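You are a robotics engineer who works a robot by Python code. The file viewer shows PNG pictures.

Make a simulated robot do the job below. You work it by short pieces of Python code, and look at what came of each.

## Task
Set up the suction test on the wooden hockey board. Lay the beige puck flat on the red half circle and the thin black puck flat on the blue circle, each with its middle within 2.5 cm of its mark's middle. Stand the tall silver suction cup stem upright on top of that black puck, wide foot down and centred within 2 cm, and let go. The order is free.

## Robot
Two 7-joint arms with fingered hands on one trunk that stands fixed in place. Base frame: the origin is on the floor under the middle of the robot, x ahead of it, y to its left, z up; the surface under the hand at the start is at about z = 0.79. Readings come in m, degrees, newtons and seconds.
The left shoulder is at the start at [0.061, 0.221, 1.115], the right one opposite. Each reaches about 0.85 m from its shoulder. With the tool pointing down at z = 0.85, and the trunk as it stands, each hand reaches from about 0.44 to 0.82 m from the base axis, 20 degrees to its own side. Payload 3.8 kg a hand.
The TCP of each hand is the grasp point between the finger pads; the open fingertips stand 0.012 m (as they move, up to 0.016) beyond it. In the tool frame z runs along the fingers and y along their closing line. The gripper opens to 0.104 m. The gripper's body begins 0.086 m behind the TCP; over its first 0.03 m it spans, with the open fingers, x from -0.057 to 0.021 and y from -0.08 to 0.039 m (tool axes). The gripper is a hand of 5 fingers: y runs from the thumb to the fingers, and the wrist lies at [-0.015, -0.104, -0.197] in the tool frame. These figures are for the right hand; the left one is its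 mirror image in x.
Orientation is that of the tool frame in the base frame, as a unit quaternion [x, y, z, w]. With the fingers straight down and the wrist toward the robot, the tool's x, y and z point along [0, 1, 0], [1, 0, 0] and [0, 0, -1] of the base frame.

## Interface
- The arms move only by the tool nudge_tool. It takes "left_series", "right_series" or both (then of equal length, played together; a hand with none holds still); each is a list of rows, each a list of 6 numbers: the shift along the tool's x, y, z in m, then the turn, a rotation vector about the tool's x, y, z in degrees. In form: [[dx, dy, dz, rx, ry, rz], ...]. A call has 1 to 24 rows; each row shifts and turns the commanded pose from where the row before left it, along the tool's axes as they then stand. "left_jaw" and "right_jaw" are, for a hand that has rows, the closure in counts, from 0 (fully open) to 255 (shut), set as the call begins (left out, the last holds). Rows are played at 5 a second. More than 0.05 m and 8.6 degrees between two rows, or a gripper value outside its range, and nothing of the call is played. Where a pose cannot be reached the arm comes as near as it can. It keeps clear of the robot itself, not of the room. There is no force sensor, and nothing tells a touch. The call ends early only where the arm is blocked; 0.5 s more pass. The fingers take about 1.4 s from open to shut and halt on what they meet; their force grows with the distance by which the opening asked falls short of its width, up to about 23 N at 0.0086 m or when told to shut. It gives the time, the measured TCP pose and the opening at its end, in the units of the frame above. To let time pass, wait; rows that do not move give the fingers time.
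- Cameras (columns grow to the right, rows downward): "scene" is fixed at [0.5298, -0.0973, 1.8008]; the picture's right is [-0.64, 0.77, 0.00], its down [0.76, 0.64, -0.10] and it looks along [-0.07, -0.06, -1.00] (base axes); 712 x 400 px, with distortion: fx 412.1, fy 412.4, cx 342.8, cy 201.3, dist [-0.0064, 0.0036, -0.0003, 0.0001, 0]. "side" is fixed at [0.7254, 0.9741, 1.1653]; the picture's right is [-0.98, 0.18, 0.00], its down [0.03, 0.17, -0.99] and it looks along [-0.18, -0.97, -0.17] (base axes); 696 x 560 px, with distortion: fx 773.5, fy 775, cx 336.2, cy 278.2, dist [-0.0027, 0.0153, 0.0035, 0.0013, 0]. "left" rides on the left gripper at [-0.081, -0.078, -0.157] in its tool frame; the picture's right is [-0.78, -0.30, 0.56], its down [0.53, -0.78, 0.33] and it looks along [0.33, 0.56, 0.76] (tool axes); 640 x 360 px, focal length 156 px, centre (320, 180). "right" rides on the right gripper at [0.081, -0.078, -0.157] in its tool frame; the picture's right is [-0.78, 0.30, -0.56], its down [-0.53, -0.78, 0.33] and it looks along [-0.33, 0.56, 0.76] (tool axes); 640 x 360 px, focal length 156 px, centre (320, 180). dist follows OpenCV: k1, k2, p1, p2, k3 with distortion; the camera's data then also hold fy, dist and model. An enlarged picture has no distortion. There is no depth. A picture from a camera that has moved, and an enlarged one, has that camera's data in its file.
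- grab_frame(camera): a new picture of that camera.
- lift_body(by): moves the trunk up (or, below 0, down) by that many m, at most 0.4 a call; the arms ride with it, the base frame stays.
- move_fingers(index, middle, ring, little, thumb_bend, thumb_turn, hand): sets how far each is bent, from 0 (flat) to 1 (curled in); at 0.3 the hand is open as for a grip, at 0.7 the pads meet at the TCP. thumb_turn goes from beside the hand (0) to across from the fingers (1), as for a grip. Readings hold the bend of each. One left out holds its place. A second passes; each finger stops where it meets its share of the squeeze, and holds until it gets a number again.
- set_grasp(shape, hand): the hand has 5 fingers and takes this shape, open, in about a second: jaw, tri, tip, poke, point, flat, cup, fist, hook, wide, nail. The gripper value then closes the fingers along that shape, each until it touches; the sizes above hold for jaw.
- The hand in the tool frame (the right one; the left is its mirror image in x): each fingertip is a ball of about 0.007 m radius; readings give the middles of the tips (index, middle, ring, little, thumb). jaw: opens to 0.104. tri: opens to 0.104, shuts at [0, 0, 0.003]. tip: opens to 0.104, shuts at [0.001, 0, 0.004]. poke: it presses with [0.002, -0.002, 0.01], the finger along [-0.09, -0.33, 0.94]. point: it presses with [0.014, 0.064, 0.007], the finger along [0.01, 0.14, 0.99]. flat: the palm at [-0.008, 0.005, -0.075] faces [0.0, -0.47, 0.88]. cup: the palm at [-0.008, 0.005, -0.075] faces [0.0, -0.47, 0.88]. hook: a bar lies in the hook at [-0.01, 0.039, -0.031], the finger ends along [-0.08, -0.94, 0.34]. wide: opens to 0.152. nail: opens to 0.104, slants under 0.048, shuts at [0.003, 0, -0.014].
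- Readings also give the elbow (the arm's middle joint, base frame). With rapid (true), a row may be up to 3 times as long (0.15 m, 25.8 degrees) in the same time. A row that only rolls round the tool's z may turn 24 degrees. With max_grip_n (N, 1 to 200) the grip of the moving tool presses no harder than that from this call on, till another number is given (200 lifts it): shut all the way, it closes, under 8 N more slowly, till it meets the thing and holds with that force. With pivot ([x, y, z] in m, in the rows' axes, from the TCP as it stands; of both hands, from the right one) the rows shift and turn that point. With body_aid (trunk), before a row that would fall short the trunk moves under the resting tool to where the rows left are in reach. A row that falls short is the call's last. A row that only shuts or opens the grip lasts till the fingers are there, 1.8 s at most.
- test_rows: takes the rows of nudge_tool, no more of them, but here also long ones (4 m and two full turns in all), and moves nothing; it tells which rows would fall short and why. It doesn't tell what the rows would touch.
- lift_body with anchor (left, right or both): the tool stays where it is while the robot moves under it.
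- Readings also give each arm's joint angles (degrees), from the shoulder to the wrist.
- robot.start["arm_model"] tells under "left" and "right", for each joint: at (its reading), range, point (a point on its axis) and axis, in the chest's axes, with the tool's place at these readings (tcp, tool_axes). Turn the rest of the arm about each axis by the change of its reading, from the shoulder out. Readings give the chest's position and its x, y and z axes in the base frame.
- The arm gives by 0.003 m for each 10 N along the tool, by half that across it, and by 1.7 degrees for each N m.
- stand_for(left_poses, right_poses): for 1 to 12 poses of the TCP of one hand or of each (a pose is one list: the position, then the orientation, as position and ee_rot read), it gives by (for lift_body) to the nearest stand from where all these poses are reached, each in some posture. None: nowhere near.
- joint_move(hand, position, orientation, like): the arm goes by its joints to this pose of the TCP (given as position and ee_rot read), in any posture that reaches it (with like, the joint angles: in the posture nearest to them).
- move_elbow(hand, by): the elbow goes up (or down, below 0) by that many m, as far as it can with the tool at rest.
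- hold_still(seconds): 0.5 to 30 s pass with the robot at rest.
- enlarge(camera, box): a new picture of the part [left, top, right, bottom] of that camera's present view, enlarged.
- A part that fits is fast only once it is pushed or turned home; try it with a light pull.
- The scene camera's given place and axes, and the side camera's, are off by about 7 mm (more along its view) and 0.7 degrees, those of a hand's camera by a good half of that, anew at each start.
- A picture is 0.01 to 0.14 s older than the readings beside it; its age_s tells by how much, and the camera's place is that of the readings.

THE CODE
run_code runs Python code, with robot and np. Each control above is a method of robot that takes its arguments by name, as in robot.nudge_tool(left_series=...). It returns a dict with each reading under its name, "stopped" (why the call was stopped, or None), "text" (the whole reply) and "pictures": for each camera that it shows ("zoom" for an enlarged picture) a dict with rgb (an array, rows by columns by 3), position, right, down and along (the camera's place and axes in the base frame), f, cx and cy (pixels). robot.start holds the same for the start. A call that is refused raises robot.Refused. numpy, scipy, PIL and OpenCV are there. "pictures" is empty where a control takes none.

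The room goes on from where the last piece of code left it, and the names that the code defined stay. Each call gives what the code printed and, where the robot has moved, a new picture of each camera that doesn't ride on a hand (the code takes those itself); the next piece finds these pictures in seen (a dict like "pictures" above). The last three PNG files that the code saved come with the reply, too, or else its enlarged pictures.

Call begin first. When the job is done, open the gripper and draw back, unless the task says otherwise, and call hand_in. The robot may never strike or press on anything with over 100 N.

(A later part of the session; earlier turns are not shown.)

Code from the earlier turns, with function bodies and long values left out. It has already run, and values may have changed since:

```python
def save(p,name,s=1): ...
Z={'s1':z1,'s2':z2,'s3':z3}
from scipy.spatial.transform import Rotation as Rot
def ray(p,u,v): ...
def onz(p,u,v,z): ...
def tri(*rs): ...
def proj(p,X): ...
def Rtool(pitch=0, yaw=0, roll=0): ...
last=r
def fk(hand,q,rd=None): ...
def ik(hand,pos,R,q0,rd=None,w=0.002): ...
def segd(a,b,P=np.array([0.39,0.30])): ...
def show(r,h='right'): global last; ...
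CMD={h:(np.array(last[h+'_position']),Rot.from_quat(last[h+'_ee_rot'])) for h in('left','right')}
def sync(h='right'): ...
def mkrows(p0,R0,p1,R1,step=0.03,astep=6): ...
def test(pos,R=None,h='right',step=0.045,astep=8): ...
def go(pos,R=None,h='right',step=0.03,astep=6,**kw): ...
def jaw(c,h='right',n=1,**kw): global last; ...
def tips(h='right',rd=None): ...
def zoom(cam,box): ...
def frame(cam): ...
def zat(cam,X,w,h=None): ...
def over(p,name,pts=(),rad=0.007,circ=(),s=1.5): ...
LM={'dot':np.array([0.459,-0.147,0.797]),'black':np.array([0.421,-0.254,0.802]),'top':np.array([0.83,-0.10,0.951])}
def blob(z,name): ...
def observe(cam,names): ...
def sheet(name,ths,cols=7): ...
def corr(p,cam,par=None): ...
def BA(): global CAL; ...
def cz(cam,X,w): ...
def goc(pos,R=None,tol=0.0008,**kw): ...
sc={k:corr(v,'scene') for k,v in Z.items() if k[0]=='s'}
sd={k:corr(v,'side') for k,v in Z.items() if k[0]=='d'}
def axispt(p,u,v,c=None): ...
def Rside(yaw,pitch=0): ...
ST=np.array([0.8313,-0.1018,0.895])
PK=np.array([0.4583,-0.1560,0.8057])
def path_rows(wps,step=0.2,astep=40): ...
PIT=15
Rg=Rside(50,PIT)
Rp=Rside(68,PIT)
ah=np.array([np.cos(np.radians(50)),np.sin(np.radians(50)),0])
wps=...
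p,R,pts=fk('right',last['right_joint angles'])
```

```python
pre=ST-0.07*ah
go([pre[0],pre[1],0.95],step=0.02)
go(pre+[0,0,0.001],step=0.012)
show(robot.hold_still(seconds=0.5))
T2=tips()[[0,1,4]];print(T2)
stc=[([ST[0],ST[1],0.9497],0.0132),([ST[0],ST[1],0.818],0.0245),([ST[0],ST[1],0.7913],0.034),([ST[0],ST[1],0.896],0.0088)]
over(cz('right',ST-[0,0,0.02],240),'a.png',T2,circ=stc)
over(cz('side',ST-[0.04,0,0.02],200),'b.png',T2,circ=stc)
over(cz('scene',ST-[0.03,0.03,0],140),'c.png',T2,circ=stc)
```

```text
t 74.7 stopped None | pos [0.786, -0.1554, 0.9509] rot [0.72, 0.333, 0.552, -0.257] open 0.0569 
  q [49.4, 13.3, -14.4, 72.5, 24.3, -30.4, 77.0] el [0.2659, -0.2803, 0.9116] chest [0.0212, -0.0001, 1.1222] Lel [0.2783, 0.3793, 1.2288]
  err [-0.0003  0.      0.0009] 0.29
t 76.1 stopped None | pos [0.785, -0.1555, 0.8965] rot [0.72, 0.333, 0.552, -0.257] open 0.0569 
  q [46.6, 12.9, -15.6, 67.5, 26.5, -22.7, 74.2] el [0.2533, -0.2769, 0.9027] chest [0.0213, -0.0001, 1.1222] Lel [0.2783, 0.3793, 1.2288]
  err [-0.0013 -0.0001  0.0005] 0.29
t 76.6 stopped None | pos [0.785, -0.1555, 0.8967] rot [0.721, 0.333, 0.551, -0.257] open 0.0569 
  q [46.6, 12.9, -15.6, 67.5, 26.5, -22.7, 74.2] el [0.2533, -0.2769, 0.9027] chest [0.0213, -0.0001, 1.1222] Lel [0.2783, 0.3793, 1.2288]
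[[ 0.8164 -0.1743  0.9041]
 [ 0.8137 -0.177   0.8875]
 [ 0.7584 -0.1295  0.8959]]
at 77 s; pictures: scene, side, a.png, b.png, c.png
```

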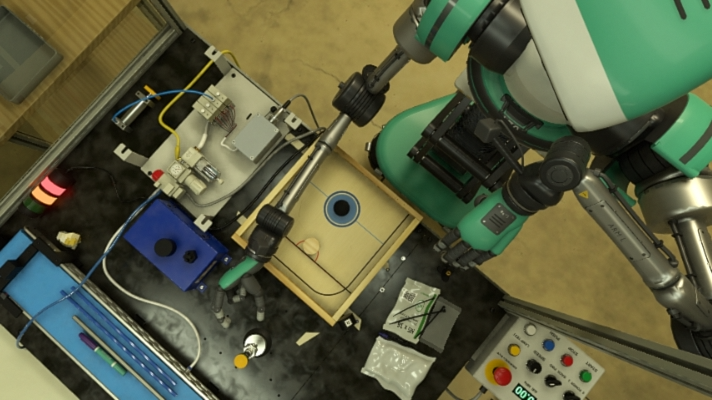

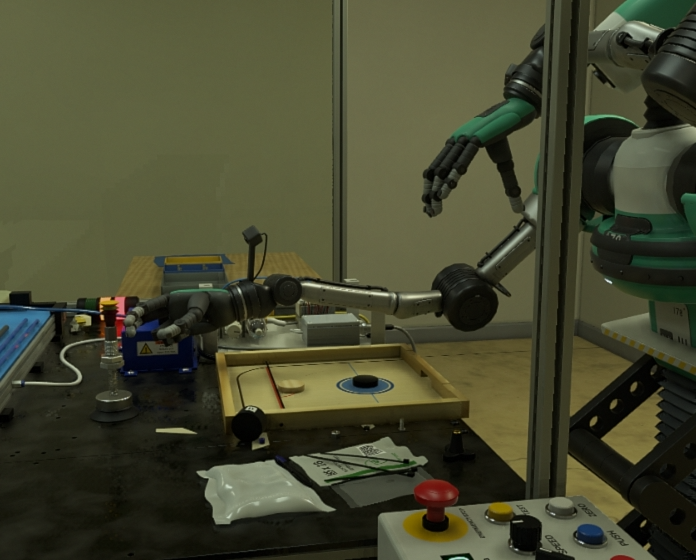

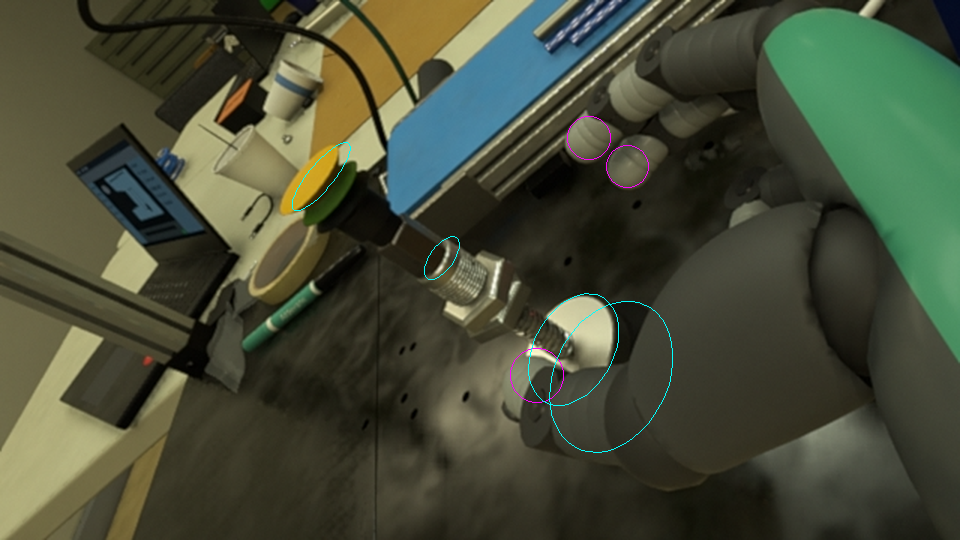

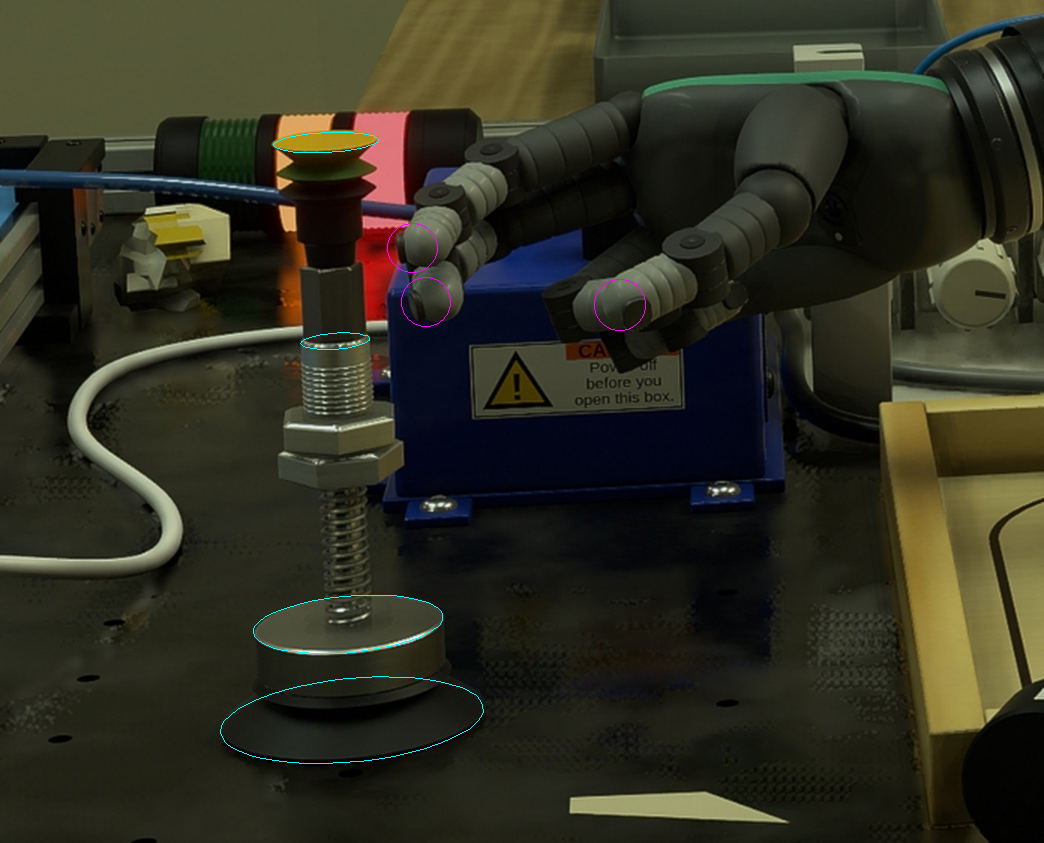

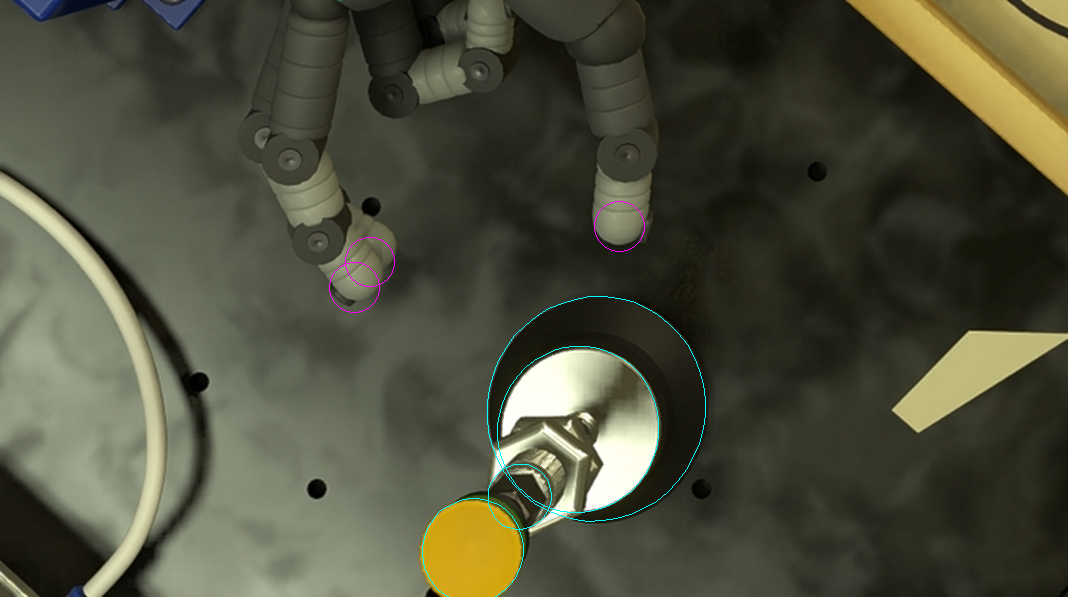

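```python
G=ST-0.002*ah+[0,0,0.001]
go(G-0.02*ah,step=0.01)
go(G,step=0.004)
show(robot.hold_still(seconds=0.5))
jaw(175,n=3)
T2=tips()[[0,1,4]];print(T2)
over(cz('right',ST,130),'a.png',T2,circ=stc)
over(cz('side',ST-[0.0,0,0.0],116),'b.png',T2,circ=stc)
over(cz('scene',ST,119),'c.png',T2,circ=stc)
```

```text
t 78.0 stopped None | pos [0.8159, -0.1193, 0.896] rot [0.721, 0.333, 0.551, -0.257] open 0.0569 
  q [54.3, 6.6, -16.5, 54.4, 23.8, -18.5, 73.2] el [0.2828, -0.2493, 0.9263] chest [0.0214, -0.0, 1.1222] Lel [0.2783, 0.3793, 1.2288]
  err [-0.0013 -0.0006  0.    ] 0.36
t 79.6 stopped None | pos [0.8293, -0.1042, 0.8953] rot [0.72, 0.333, 0.552, -0.257] open 0.0569 
  q [58.8, 3.9, -17.2, 46.5, 23.7, -15.4, 72.4] el [0.3009, -0.2331, 0.9437] chest [0.0213, -0.0001, 1.1222] Lel [0.2783, 0.3793, 1.2288]
  err [-0.0007 -0.0009 -0.0007] 0.29
t 80.1 stopped None | pos [0.8293, -0.1043, 0.8953] rot [0.721, 0.333, 0.551, -0.257] open 0.0569 
  q [58.8, 3.9, -17.1, 46.5, 23.6, -15.4, 72.4] el [0.3009, -0.2331, 0.9437] chest [0.0213, -0.0001, 1.1222] Lel [0.2783, 0.3793, 1.2288]
jaw 175 open 0.0332 bend [0.57, 0.58, 0.95, 0.96, 0.57, 1.0] 
   [[0.0085, 0.023, 0.0037], [-0.0088, 0.0238, 0.0041], [-0.0245, -0.0068, -0.0552], [-0.0358, -0.0077, -0.0623], [0.0001, -0.0246, 0.0025]] None
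[[ 0.8506 -0.1148  0.9025]
 [ 0.8485 -0.1184  0.8856]
 [ 0.8121 -0.0865  0.8948]]
at 82 s; pictures: scene, side, a.png, b.png, c.png
```

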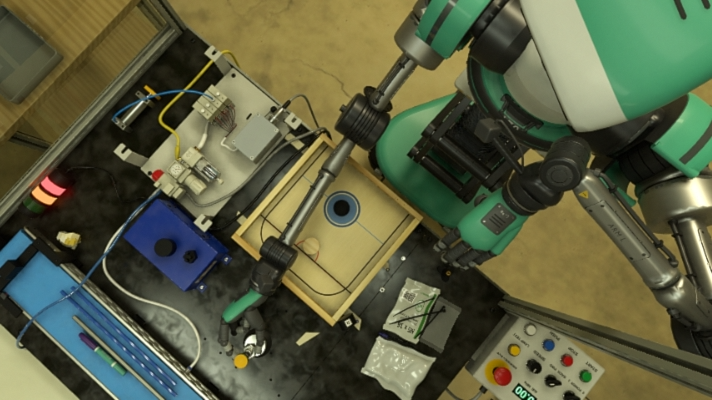

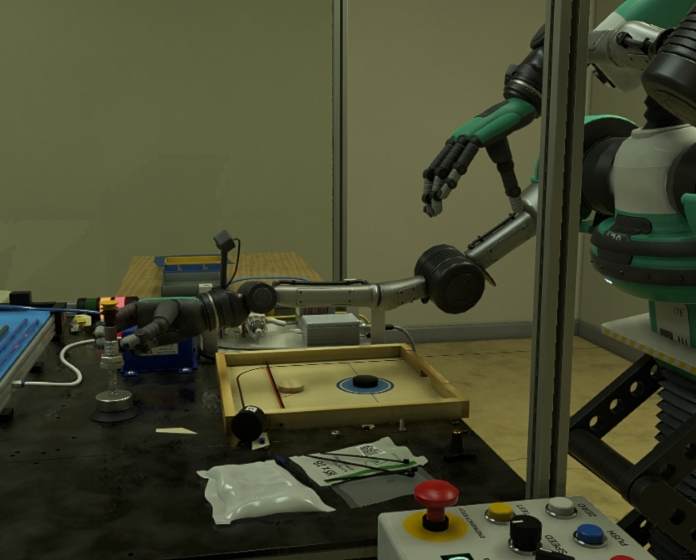

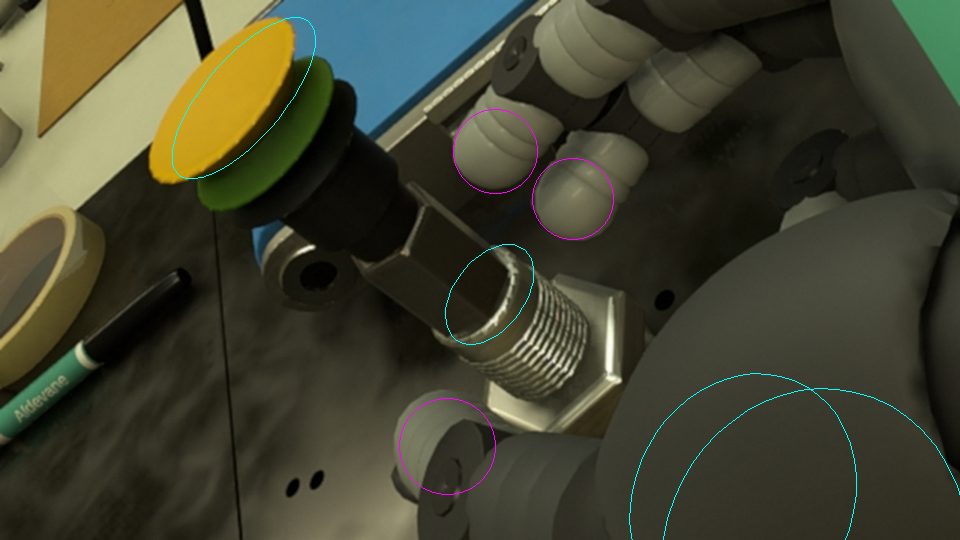

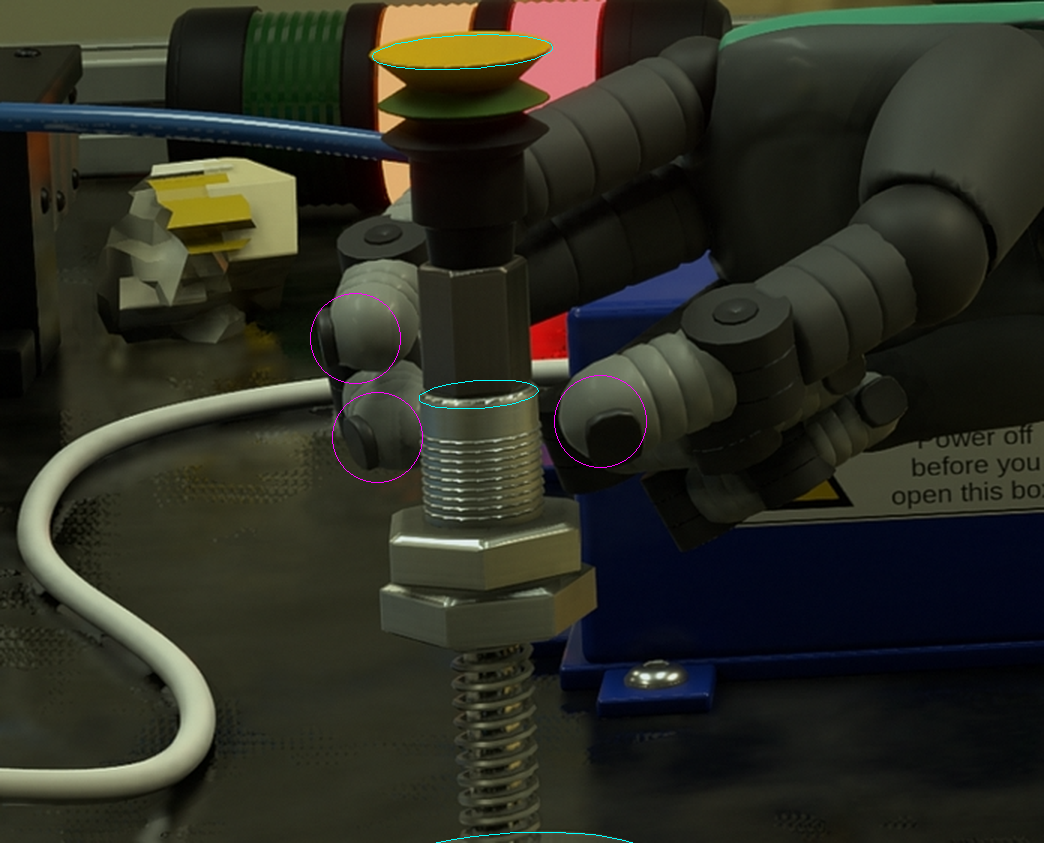

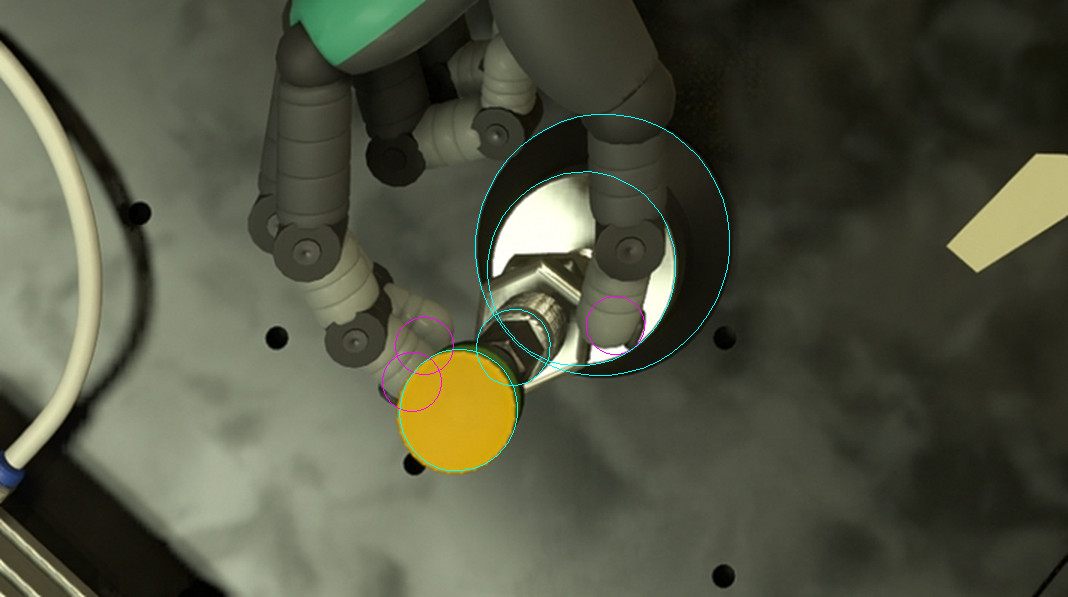

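```python
G=G+0.0018*ah+[0,0,0.0008]
go(G,step=0.001)
jaw(200,n=3,max_grip_n=5)
jaw(255,n=1,max_grip_n=5)
jaw(255,n=3,max_grip_n=5)
show(last)
T2=tips()[[0,1,4]];print(T2)
over(cz('right',ST,130),'a.png',T2,circ=stc)
over(cz('side',ST-[0.0,0,0.025],170),'b.png',T2,circ=stc)
over(cz('scene',ST,119),'c.png',T2,circ=stc)
```

```text
t 82.7 stopped None | pos [0.83, -0.1032, 0.8983] rot [0.72, 0.333, 0.552, -0.257] open 0.0333 
  q [59.0, 3.7, -16.9, 46.3, 23.3, -15.5, 72.5] el [0.2994, -0.229, 0.9451] chest [0.0213, -0.0001, 1.1222] Lel [0.2783, 0.3793, 1.2288]
  err [-0.0012 -0.0012  0.0015] 0.29
jaw 200 open 0.0218 bend [0.62, 0.61, 0.95, 0.96, 0.61, 1.0] 
   [[0.0087, 0.0182, 0.0045], [-0.0087, 0.0183, 0.004], [-0.0245, -0.0068, -0.0552], [-0.0358, -0.0077, -0.0623], [-0.0004, -0.0198, 0.0023]] None
jaw 255 open 0.0121 bend [0.65, 0.65, 0.95, 0.96, 0.65, 1.0] 
   [[0.0094, 0.0124, 0.004], [-0.0088, 0.0133, 0.0043], [-0.0245, -0.0068, -0.0552], [-0.0358, -0.0077, -0.0623], [0.0002, -0.0163, 0.0031]] None
jaw 255 open 0.011 bend [0.66, 0.65, 1.0, 1.0, 0.65, 1.0] 
   [[0.0083, 0.0128, 0.0053], [-0.0078, 0.013, 0.0044], [-0.0247, -0.0068, -0.0633], [-0.036, -0.0072, -0.0675], [0.0, -0.0159, 0.0035]] None
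t 85.8 stopped None | pos [0.83, -0.1033, 0.8981] rot [0.721, 0.333, 0.551, -0.256] open 0.011 
  q [59.0, 3.7, -16.9, 46.3, 23.2, -15.5, 72.5] el [0.2994, -0.229, 0.9451] chest [0.0213, -0.0002, 1.1222] Lel [0.2783, 0.3793, 1.2288]
[[ 0.8445 -0.106   0.9047]
 [ 0.8413 -0.11    0.8894]
 [ 0.8201 -0.0904  0.8972]]
at 86 s; pictures: scene, side, a.png, b.png, c.png
```

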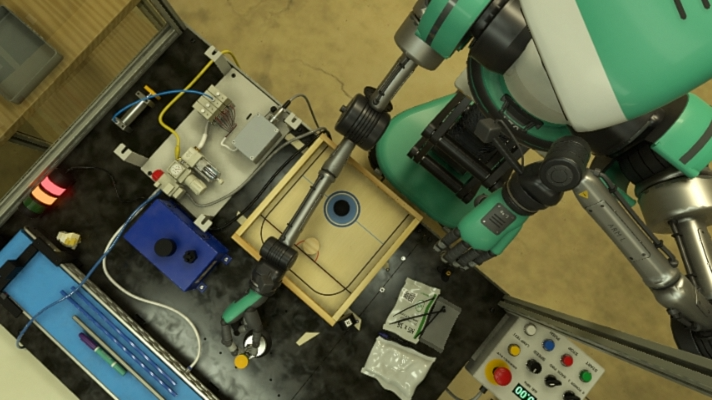

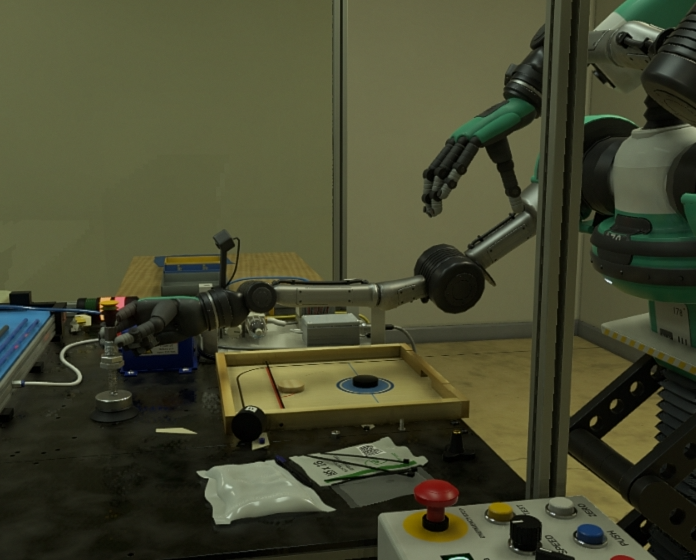

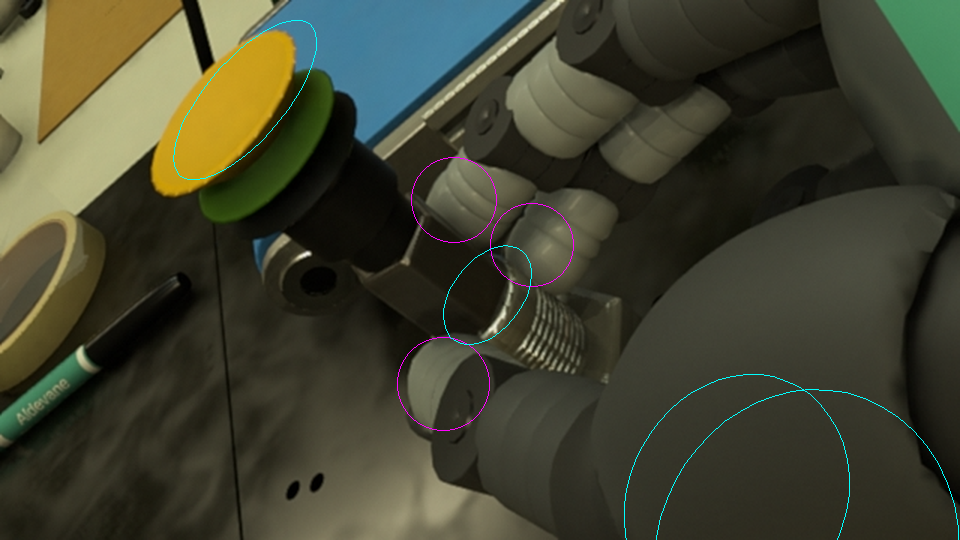

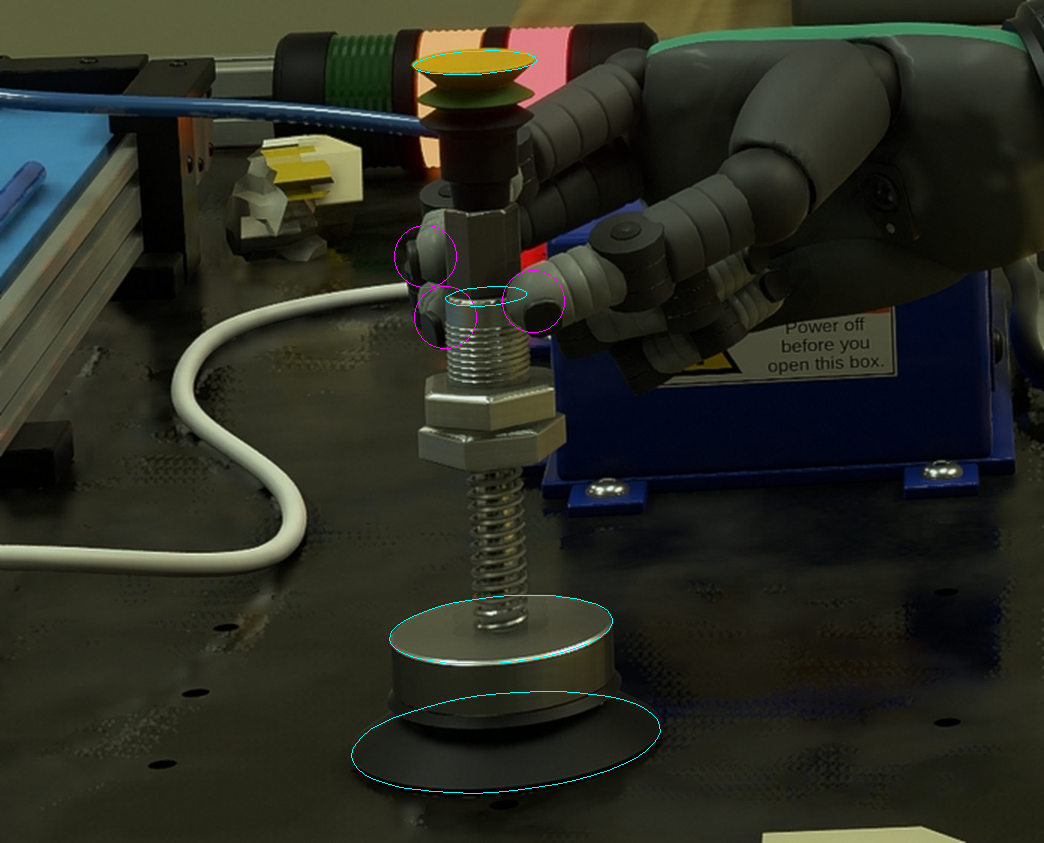

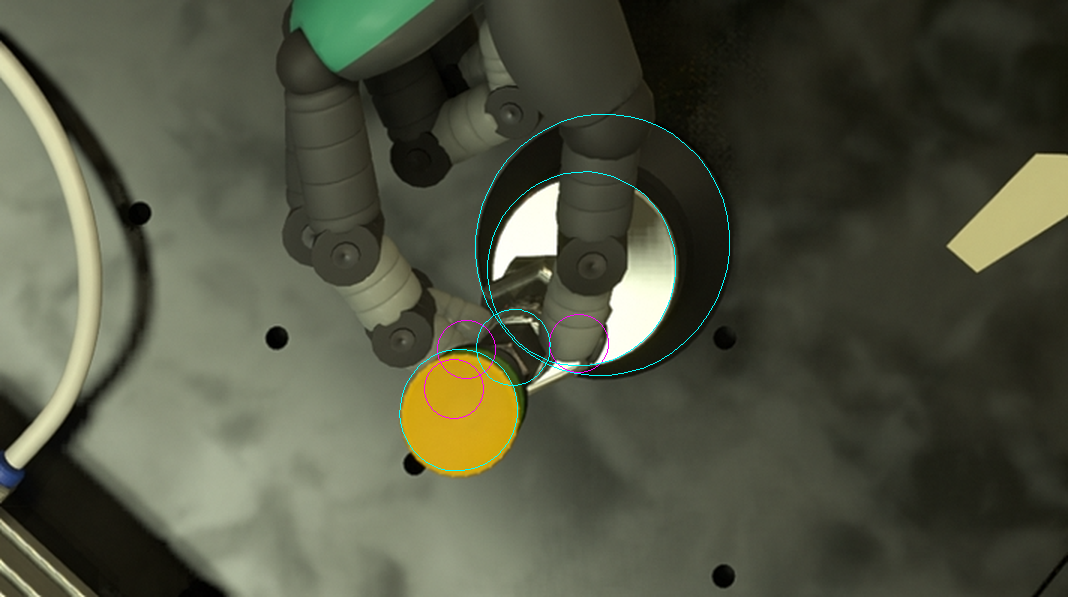

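```python
jaw(255,n=4,max_grip_n=12)
show(last)
zg=last['right_position'][2]
z0=cz('right',ST,130);over(z0,'a.png',circ=stc)
go(G+[0,0,0.012],step=0.002)
show(robot.hold_still(seconds=1.0));print(last['right_fingertips'])
def stem_circ(dp):
    return [(np.array(c)+dp,r_) for c,r_ in stc]
dp=np.array([0,0.001,last['right_position'][2]-zg])
over(cz('side',ST-[0.0,0,0.015],170),'b.png',circ=stem_circ(dp))
over(cz('scene',ST,119),'c.png',circ=stem_circ(dp))
```

```text
jaw 255 open 0.0114 bend [0.67, 0.66, 1.0, 1.0, 0.65, 1.0] 
   [[0.0089, 0.0123, 0.0037], [-0.0091, 0.0117, 0.0042], [-0.0248, -0.0044, -0.0651], [-0.0368, -0.006, -0.07], [0.0001, -0.0145, 0.0032]] None
t 86.7 stopped None | pos [0.8301, -0.1033, 0.8981] rot [0.721, 0.333, 0.551, -0.256] open 0.0114 
  q [59.0, 3.7, -16.9, 46.3, 23.2, -15.4, 72.5] el [0.2994, -0.229, 0.9451] chest [0.0213, -0.0002, 1.1222] Lel [0.2783, 0.3793, 1.2288]
t 89.0 stopped None | pos [0.8298, -0.1016, 0.9086] rot [0.721, 0.334, 0.551, -0.257] open 0.0113 
  q [58.6, 3.3, -15.6, 48.9, 21.3, -18.0, 73.3] el [0.2991, -0.2286, 0.9436] chest [0.0216, -0.0001, 1.1222] Lel [0.2783, 0.3793, 1.2288]
  err [-0.0014  0.0004 -0.0002] 0.28
t 90.0 stopped None | pos [0.8299, -0.1015, 0.909] rot [0.72, 0.333, 0.551, -0.257] open 0.0098 
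  q [58.7, 3.3, -15.6, 48.9, 21.3, -17.9, 73.2] el [0.2991, -0.2286, 0.9436] chest [0.0216, -0.0001, 1.1222] Lel [0.2783, 0.3793, 1.2288]
[[0.0094, 0.011, 0.0042], [-0.01, 0.0116, 0.0042], [-0.0248, -0.0044, -0.0651], [-0.0368, -0.006, -0.07], [0.0001, -0.0145, 0.0032]]
at 90 s; pictures: scene, side, a.png, b.png, c.png
```

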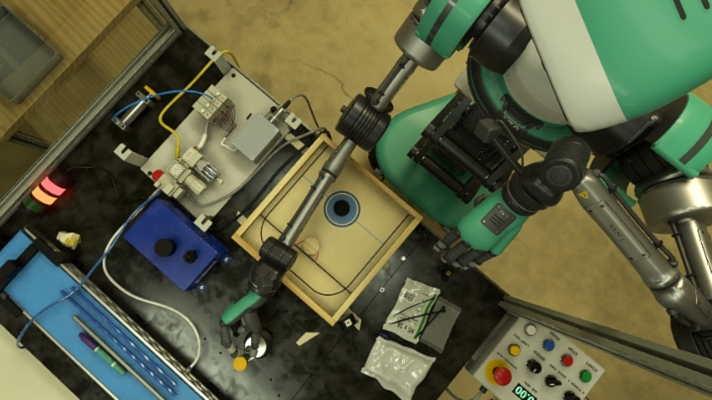

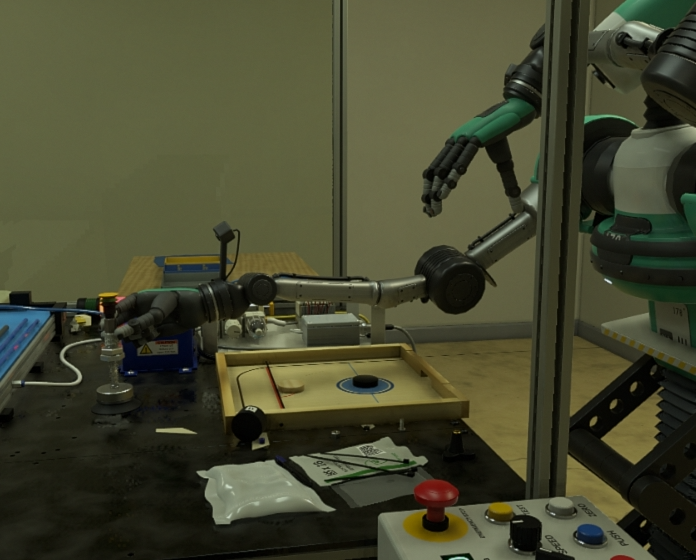

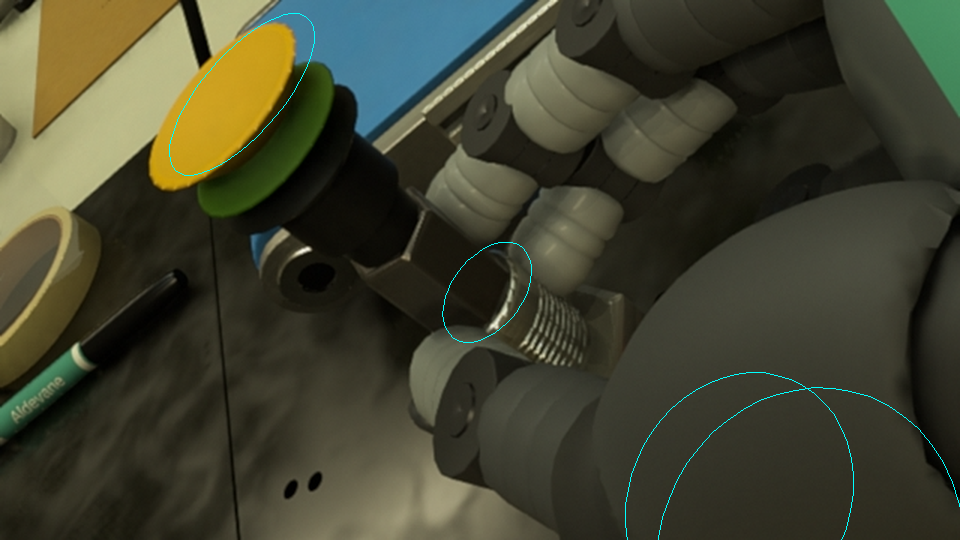

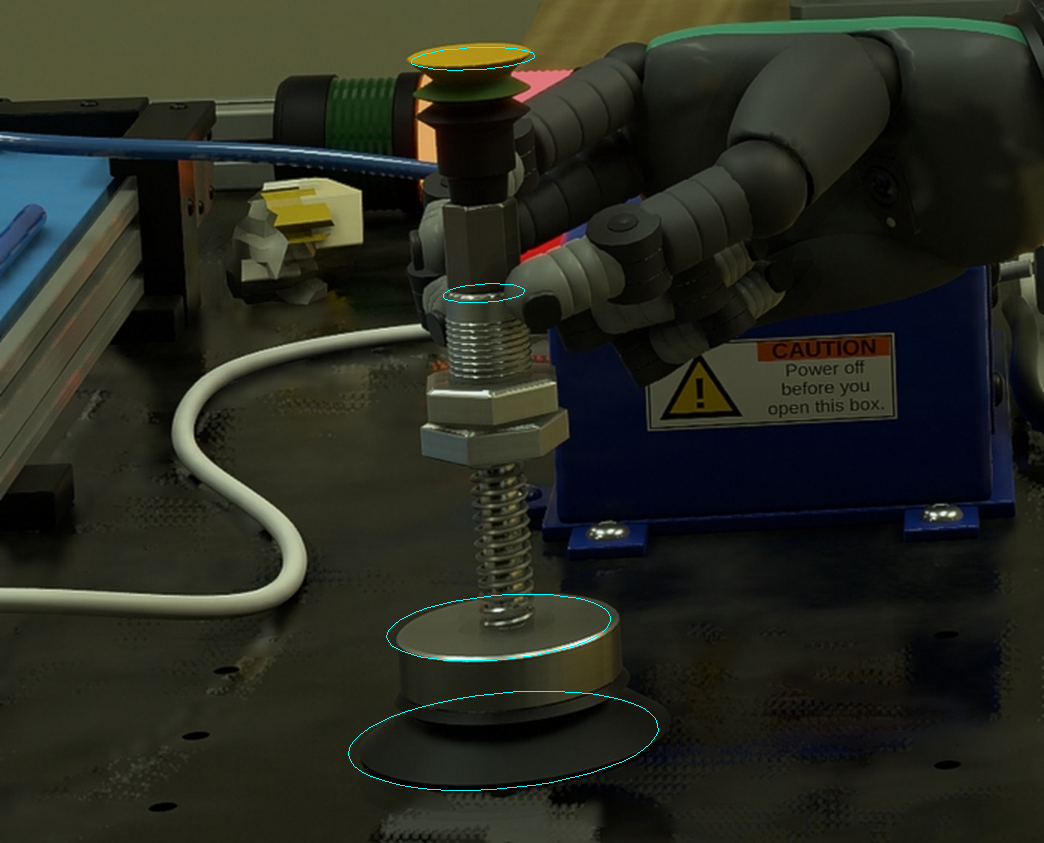

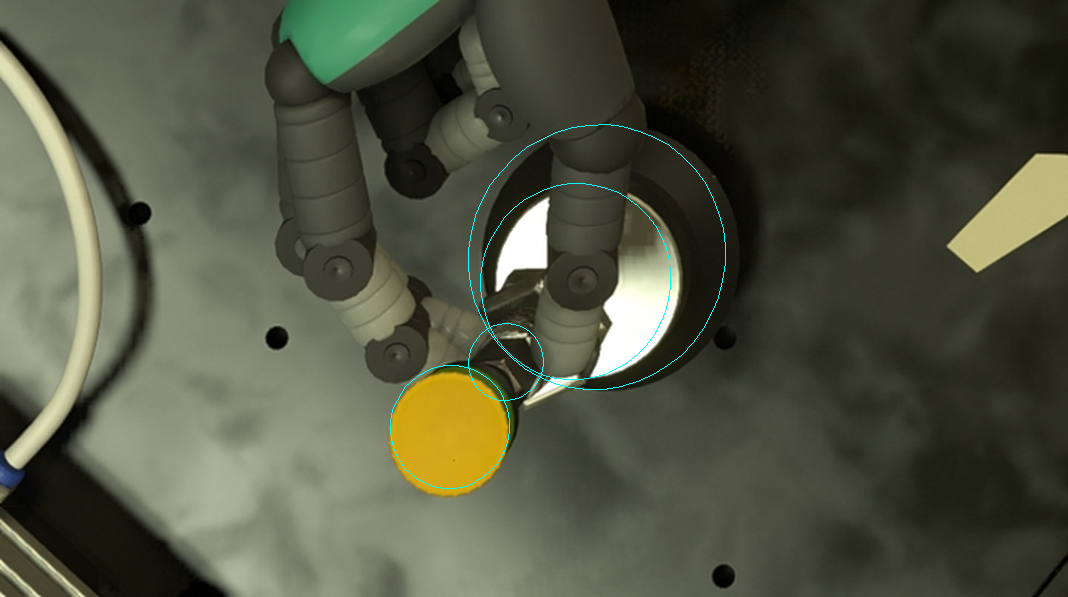

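```python
go(G+[0,0,0.055],step=0.006)
print(last['right_fingertips'])
go([0.64,-0.13,0.952],Rside(58,PIT),step=0.009)
print(last['right_fingertips'])
P=np.array(last['right_position'])
def circ_at(P,foot=None):
    return stem_circ(np.array([P[0]-ST[0],P[1]-ST[1],P[2]-zg]))
over(cz('side',P-[0.0,0,0.025],170),'b.png',circ=circ_at(P))
over(cz('right',P,130),'a.png',circ=circ_at(P))
```

```text
t 92.0 stopped None | pos [0.8308, -0.1023, 0.9517] rot [0.72, 0.333, 0.551, -0.257] open 0.0092 
  q [59.7, 2.9, -13.3, 54.2, 18.3, -24.6, 74.8] el [0.3017, -0.2309, 0.9491] chest [0.0215, -0.0001, 1.1222] Lel [0.2783, 0.3793, 1.2288]
  err [-0.0004 -0.0003 -0.0001] 0.29
[[0.0094, 0.011, 0.0042], [-0.0106, 0.011, 0.0033], [-0.0248, -0.0044, -0.0651], [-0.0368, -0.006, -0.07], [0.0001, -0.0145, 0.0032]]
t 96.8 stopped None | pos [0.6383, -0.1297, 0.9541] rot [0.695, 0.383, 0.533, -0.294] open 0.0096 
  q [25.6, 25.6, -13.3, 110.0, 27.1, -38.8, 84.8] el [0.159, -0.3422, 0.866] chest [0.0213, -0.0002, 1.1221] Lel [0.2783, 0.3793, 1.2288]
  err [-0.0017  0.0003  0.0021] 0.27
[[0.0083, 0.0104, 0.0039], [-0.0094, 0.011, 0.0032], [-0.0248, -0.0044, -0.0651], [-0.0368, -0.006, -0.07], [-0.0005, -0.0146, 0.003]]
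at 97 s; pictures: scene, side, b.png, a.png
```

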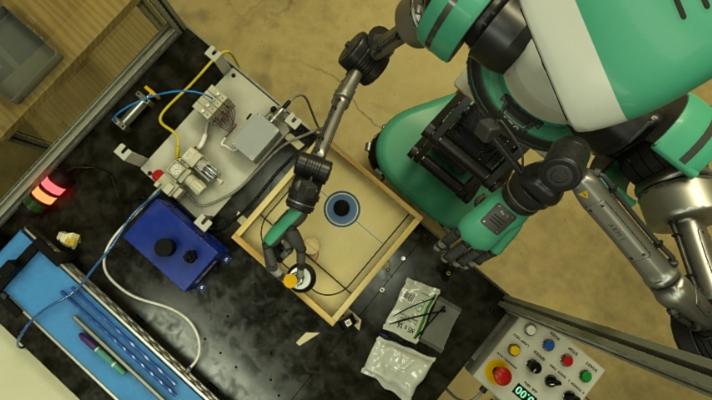

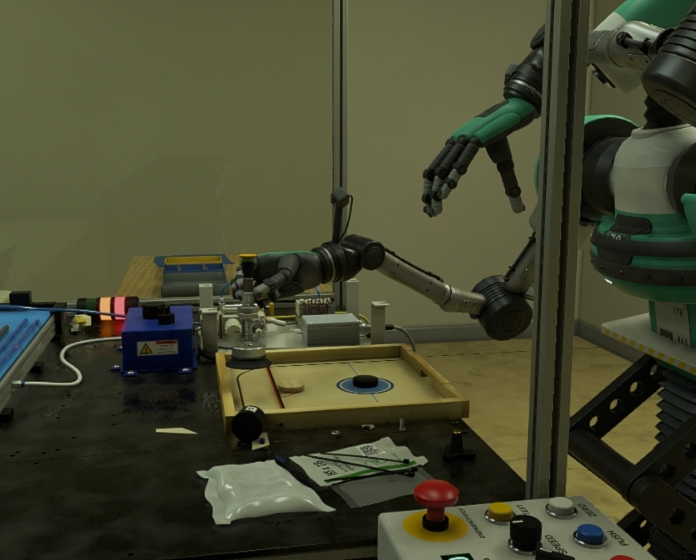

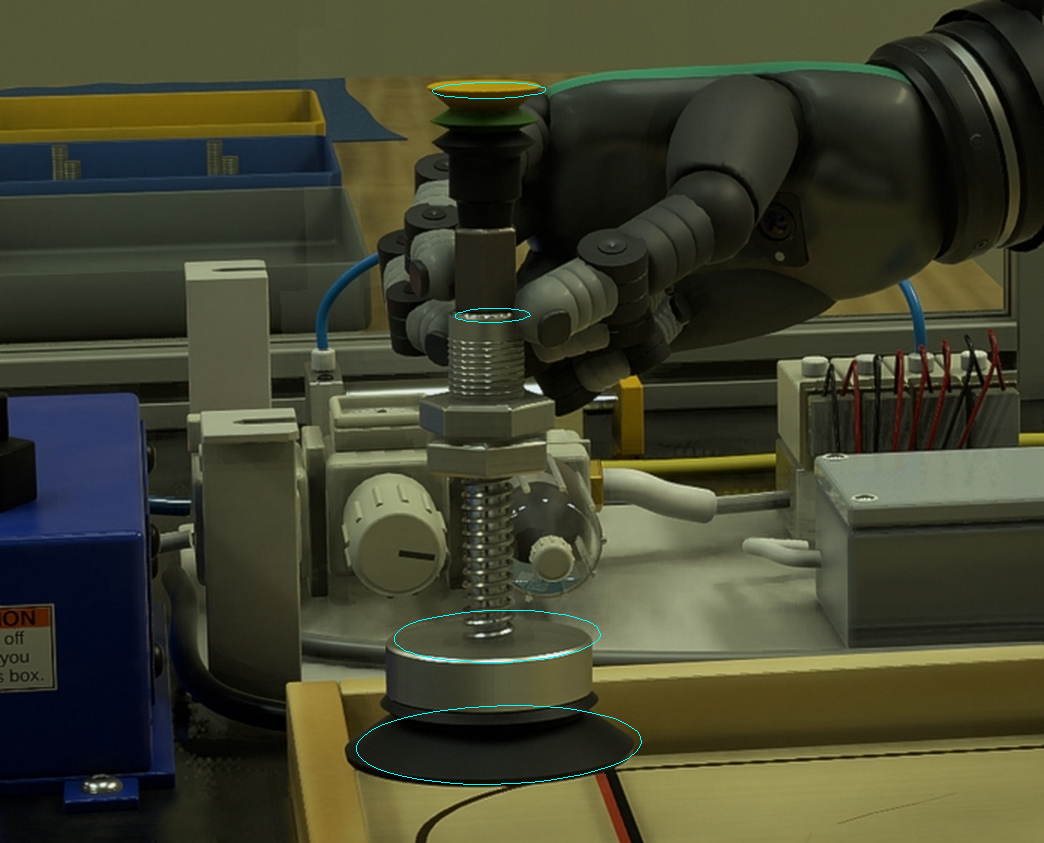

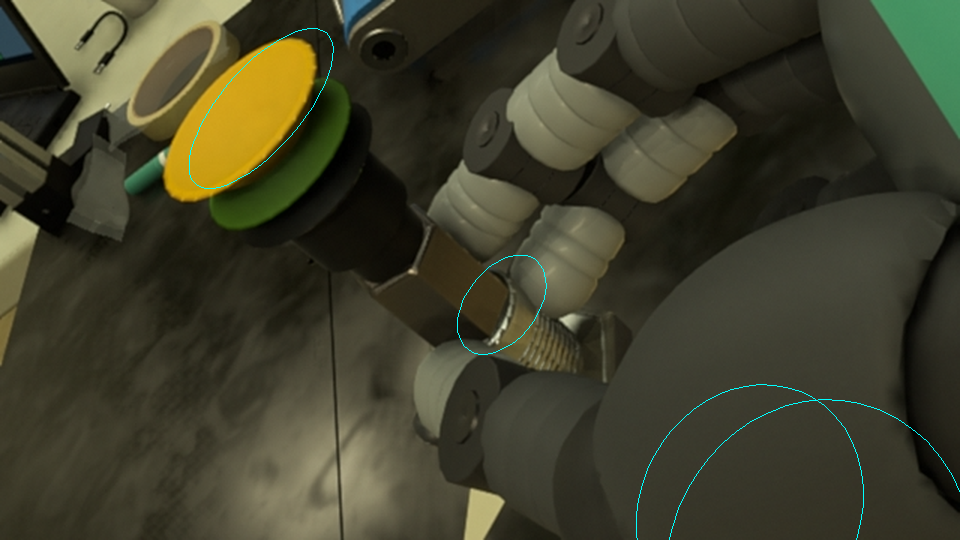

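```python
go([0.457,-0.159,0.945],Rp,step=0.009)
go([0.457,-0.159,0.925],step=0.005)
print(last['right_fingertips'])
P=np.array(last['right_position'])
cc=stem_circ(np.array([PK[0]-ST[0],PK[1]-ST[1],P[2]-zg]))+[(PK,0.02)]
Z['p1']=cz('side',P-[0.0,0,0.04],180);over(Z['p1'],'a.png',circ=cc)
Z['p2']=cz('scene',P-[0,0,0.06],119);over(Z['p2'],'b.png',circ=cc)
Z['p3']=cz('left',P-[0,0,0.05],150);over(Z['p3'],'c.png',circ=cc)
```

```text
t 101.6 stopped None | pos [0.4552, -0.1594, 0.9469] rot [0.658, 0.442, 0.506, -0.341] open 0.0108 
  q [-19.2, 48.2, 10.5, 139.6, 48.1, -23.7, 81.0] el [-0.0053, -0.4421, 0.9337] chest [0.0214, -0.0002, 1.1225] Lel [0.2783, 0.3793, 1.2288]
  err [-0.0018 -0.0004  0.0019] 0.25
t 102.8 stopped None | pos [0.4563, -0.1588, 0.9264] rot [0.658, 0.441, 0.506, -0.341] open 0.0108 
  q [-20.1, 47.9, 8.1, 137.4, 47.7, -20.4, 78.9] el [-0.0139, -0.4415, 0.9344] chest [0.0213, -0.0002, 1.1225] Lel [0.2783, 0.3793, 1.2288]
  err [-0.0007  0.0002  0.0014] 0.35
[[0.0077, 0.0123, 0.0038], [-0.0094, 0.011, 0.0032], [-0.0248, -0.0044, -0.0651], [-0.0368, -0.006, -0.07], [-0.0011, -0.0129, 0.0031]]
at 103 s; pictures: scene, side, a.png, b.png, c.png
```

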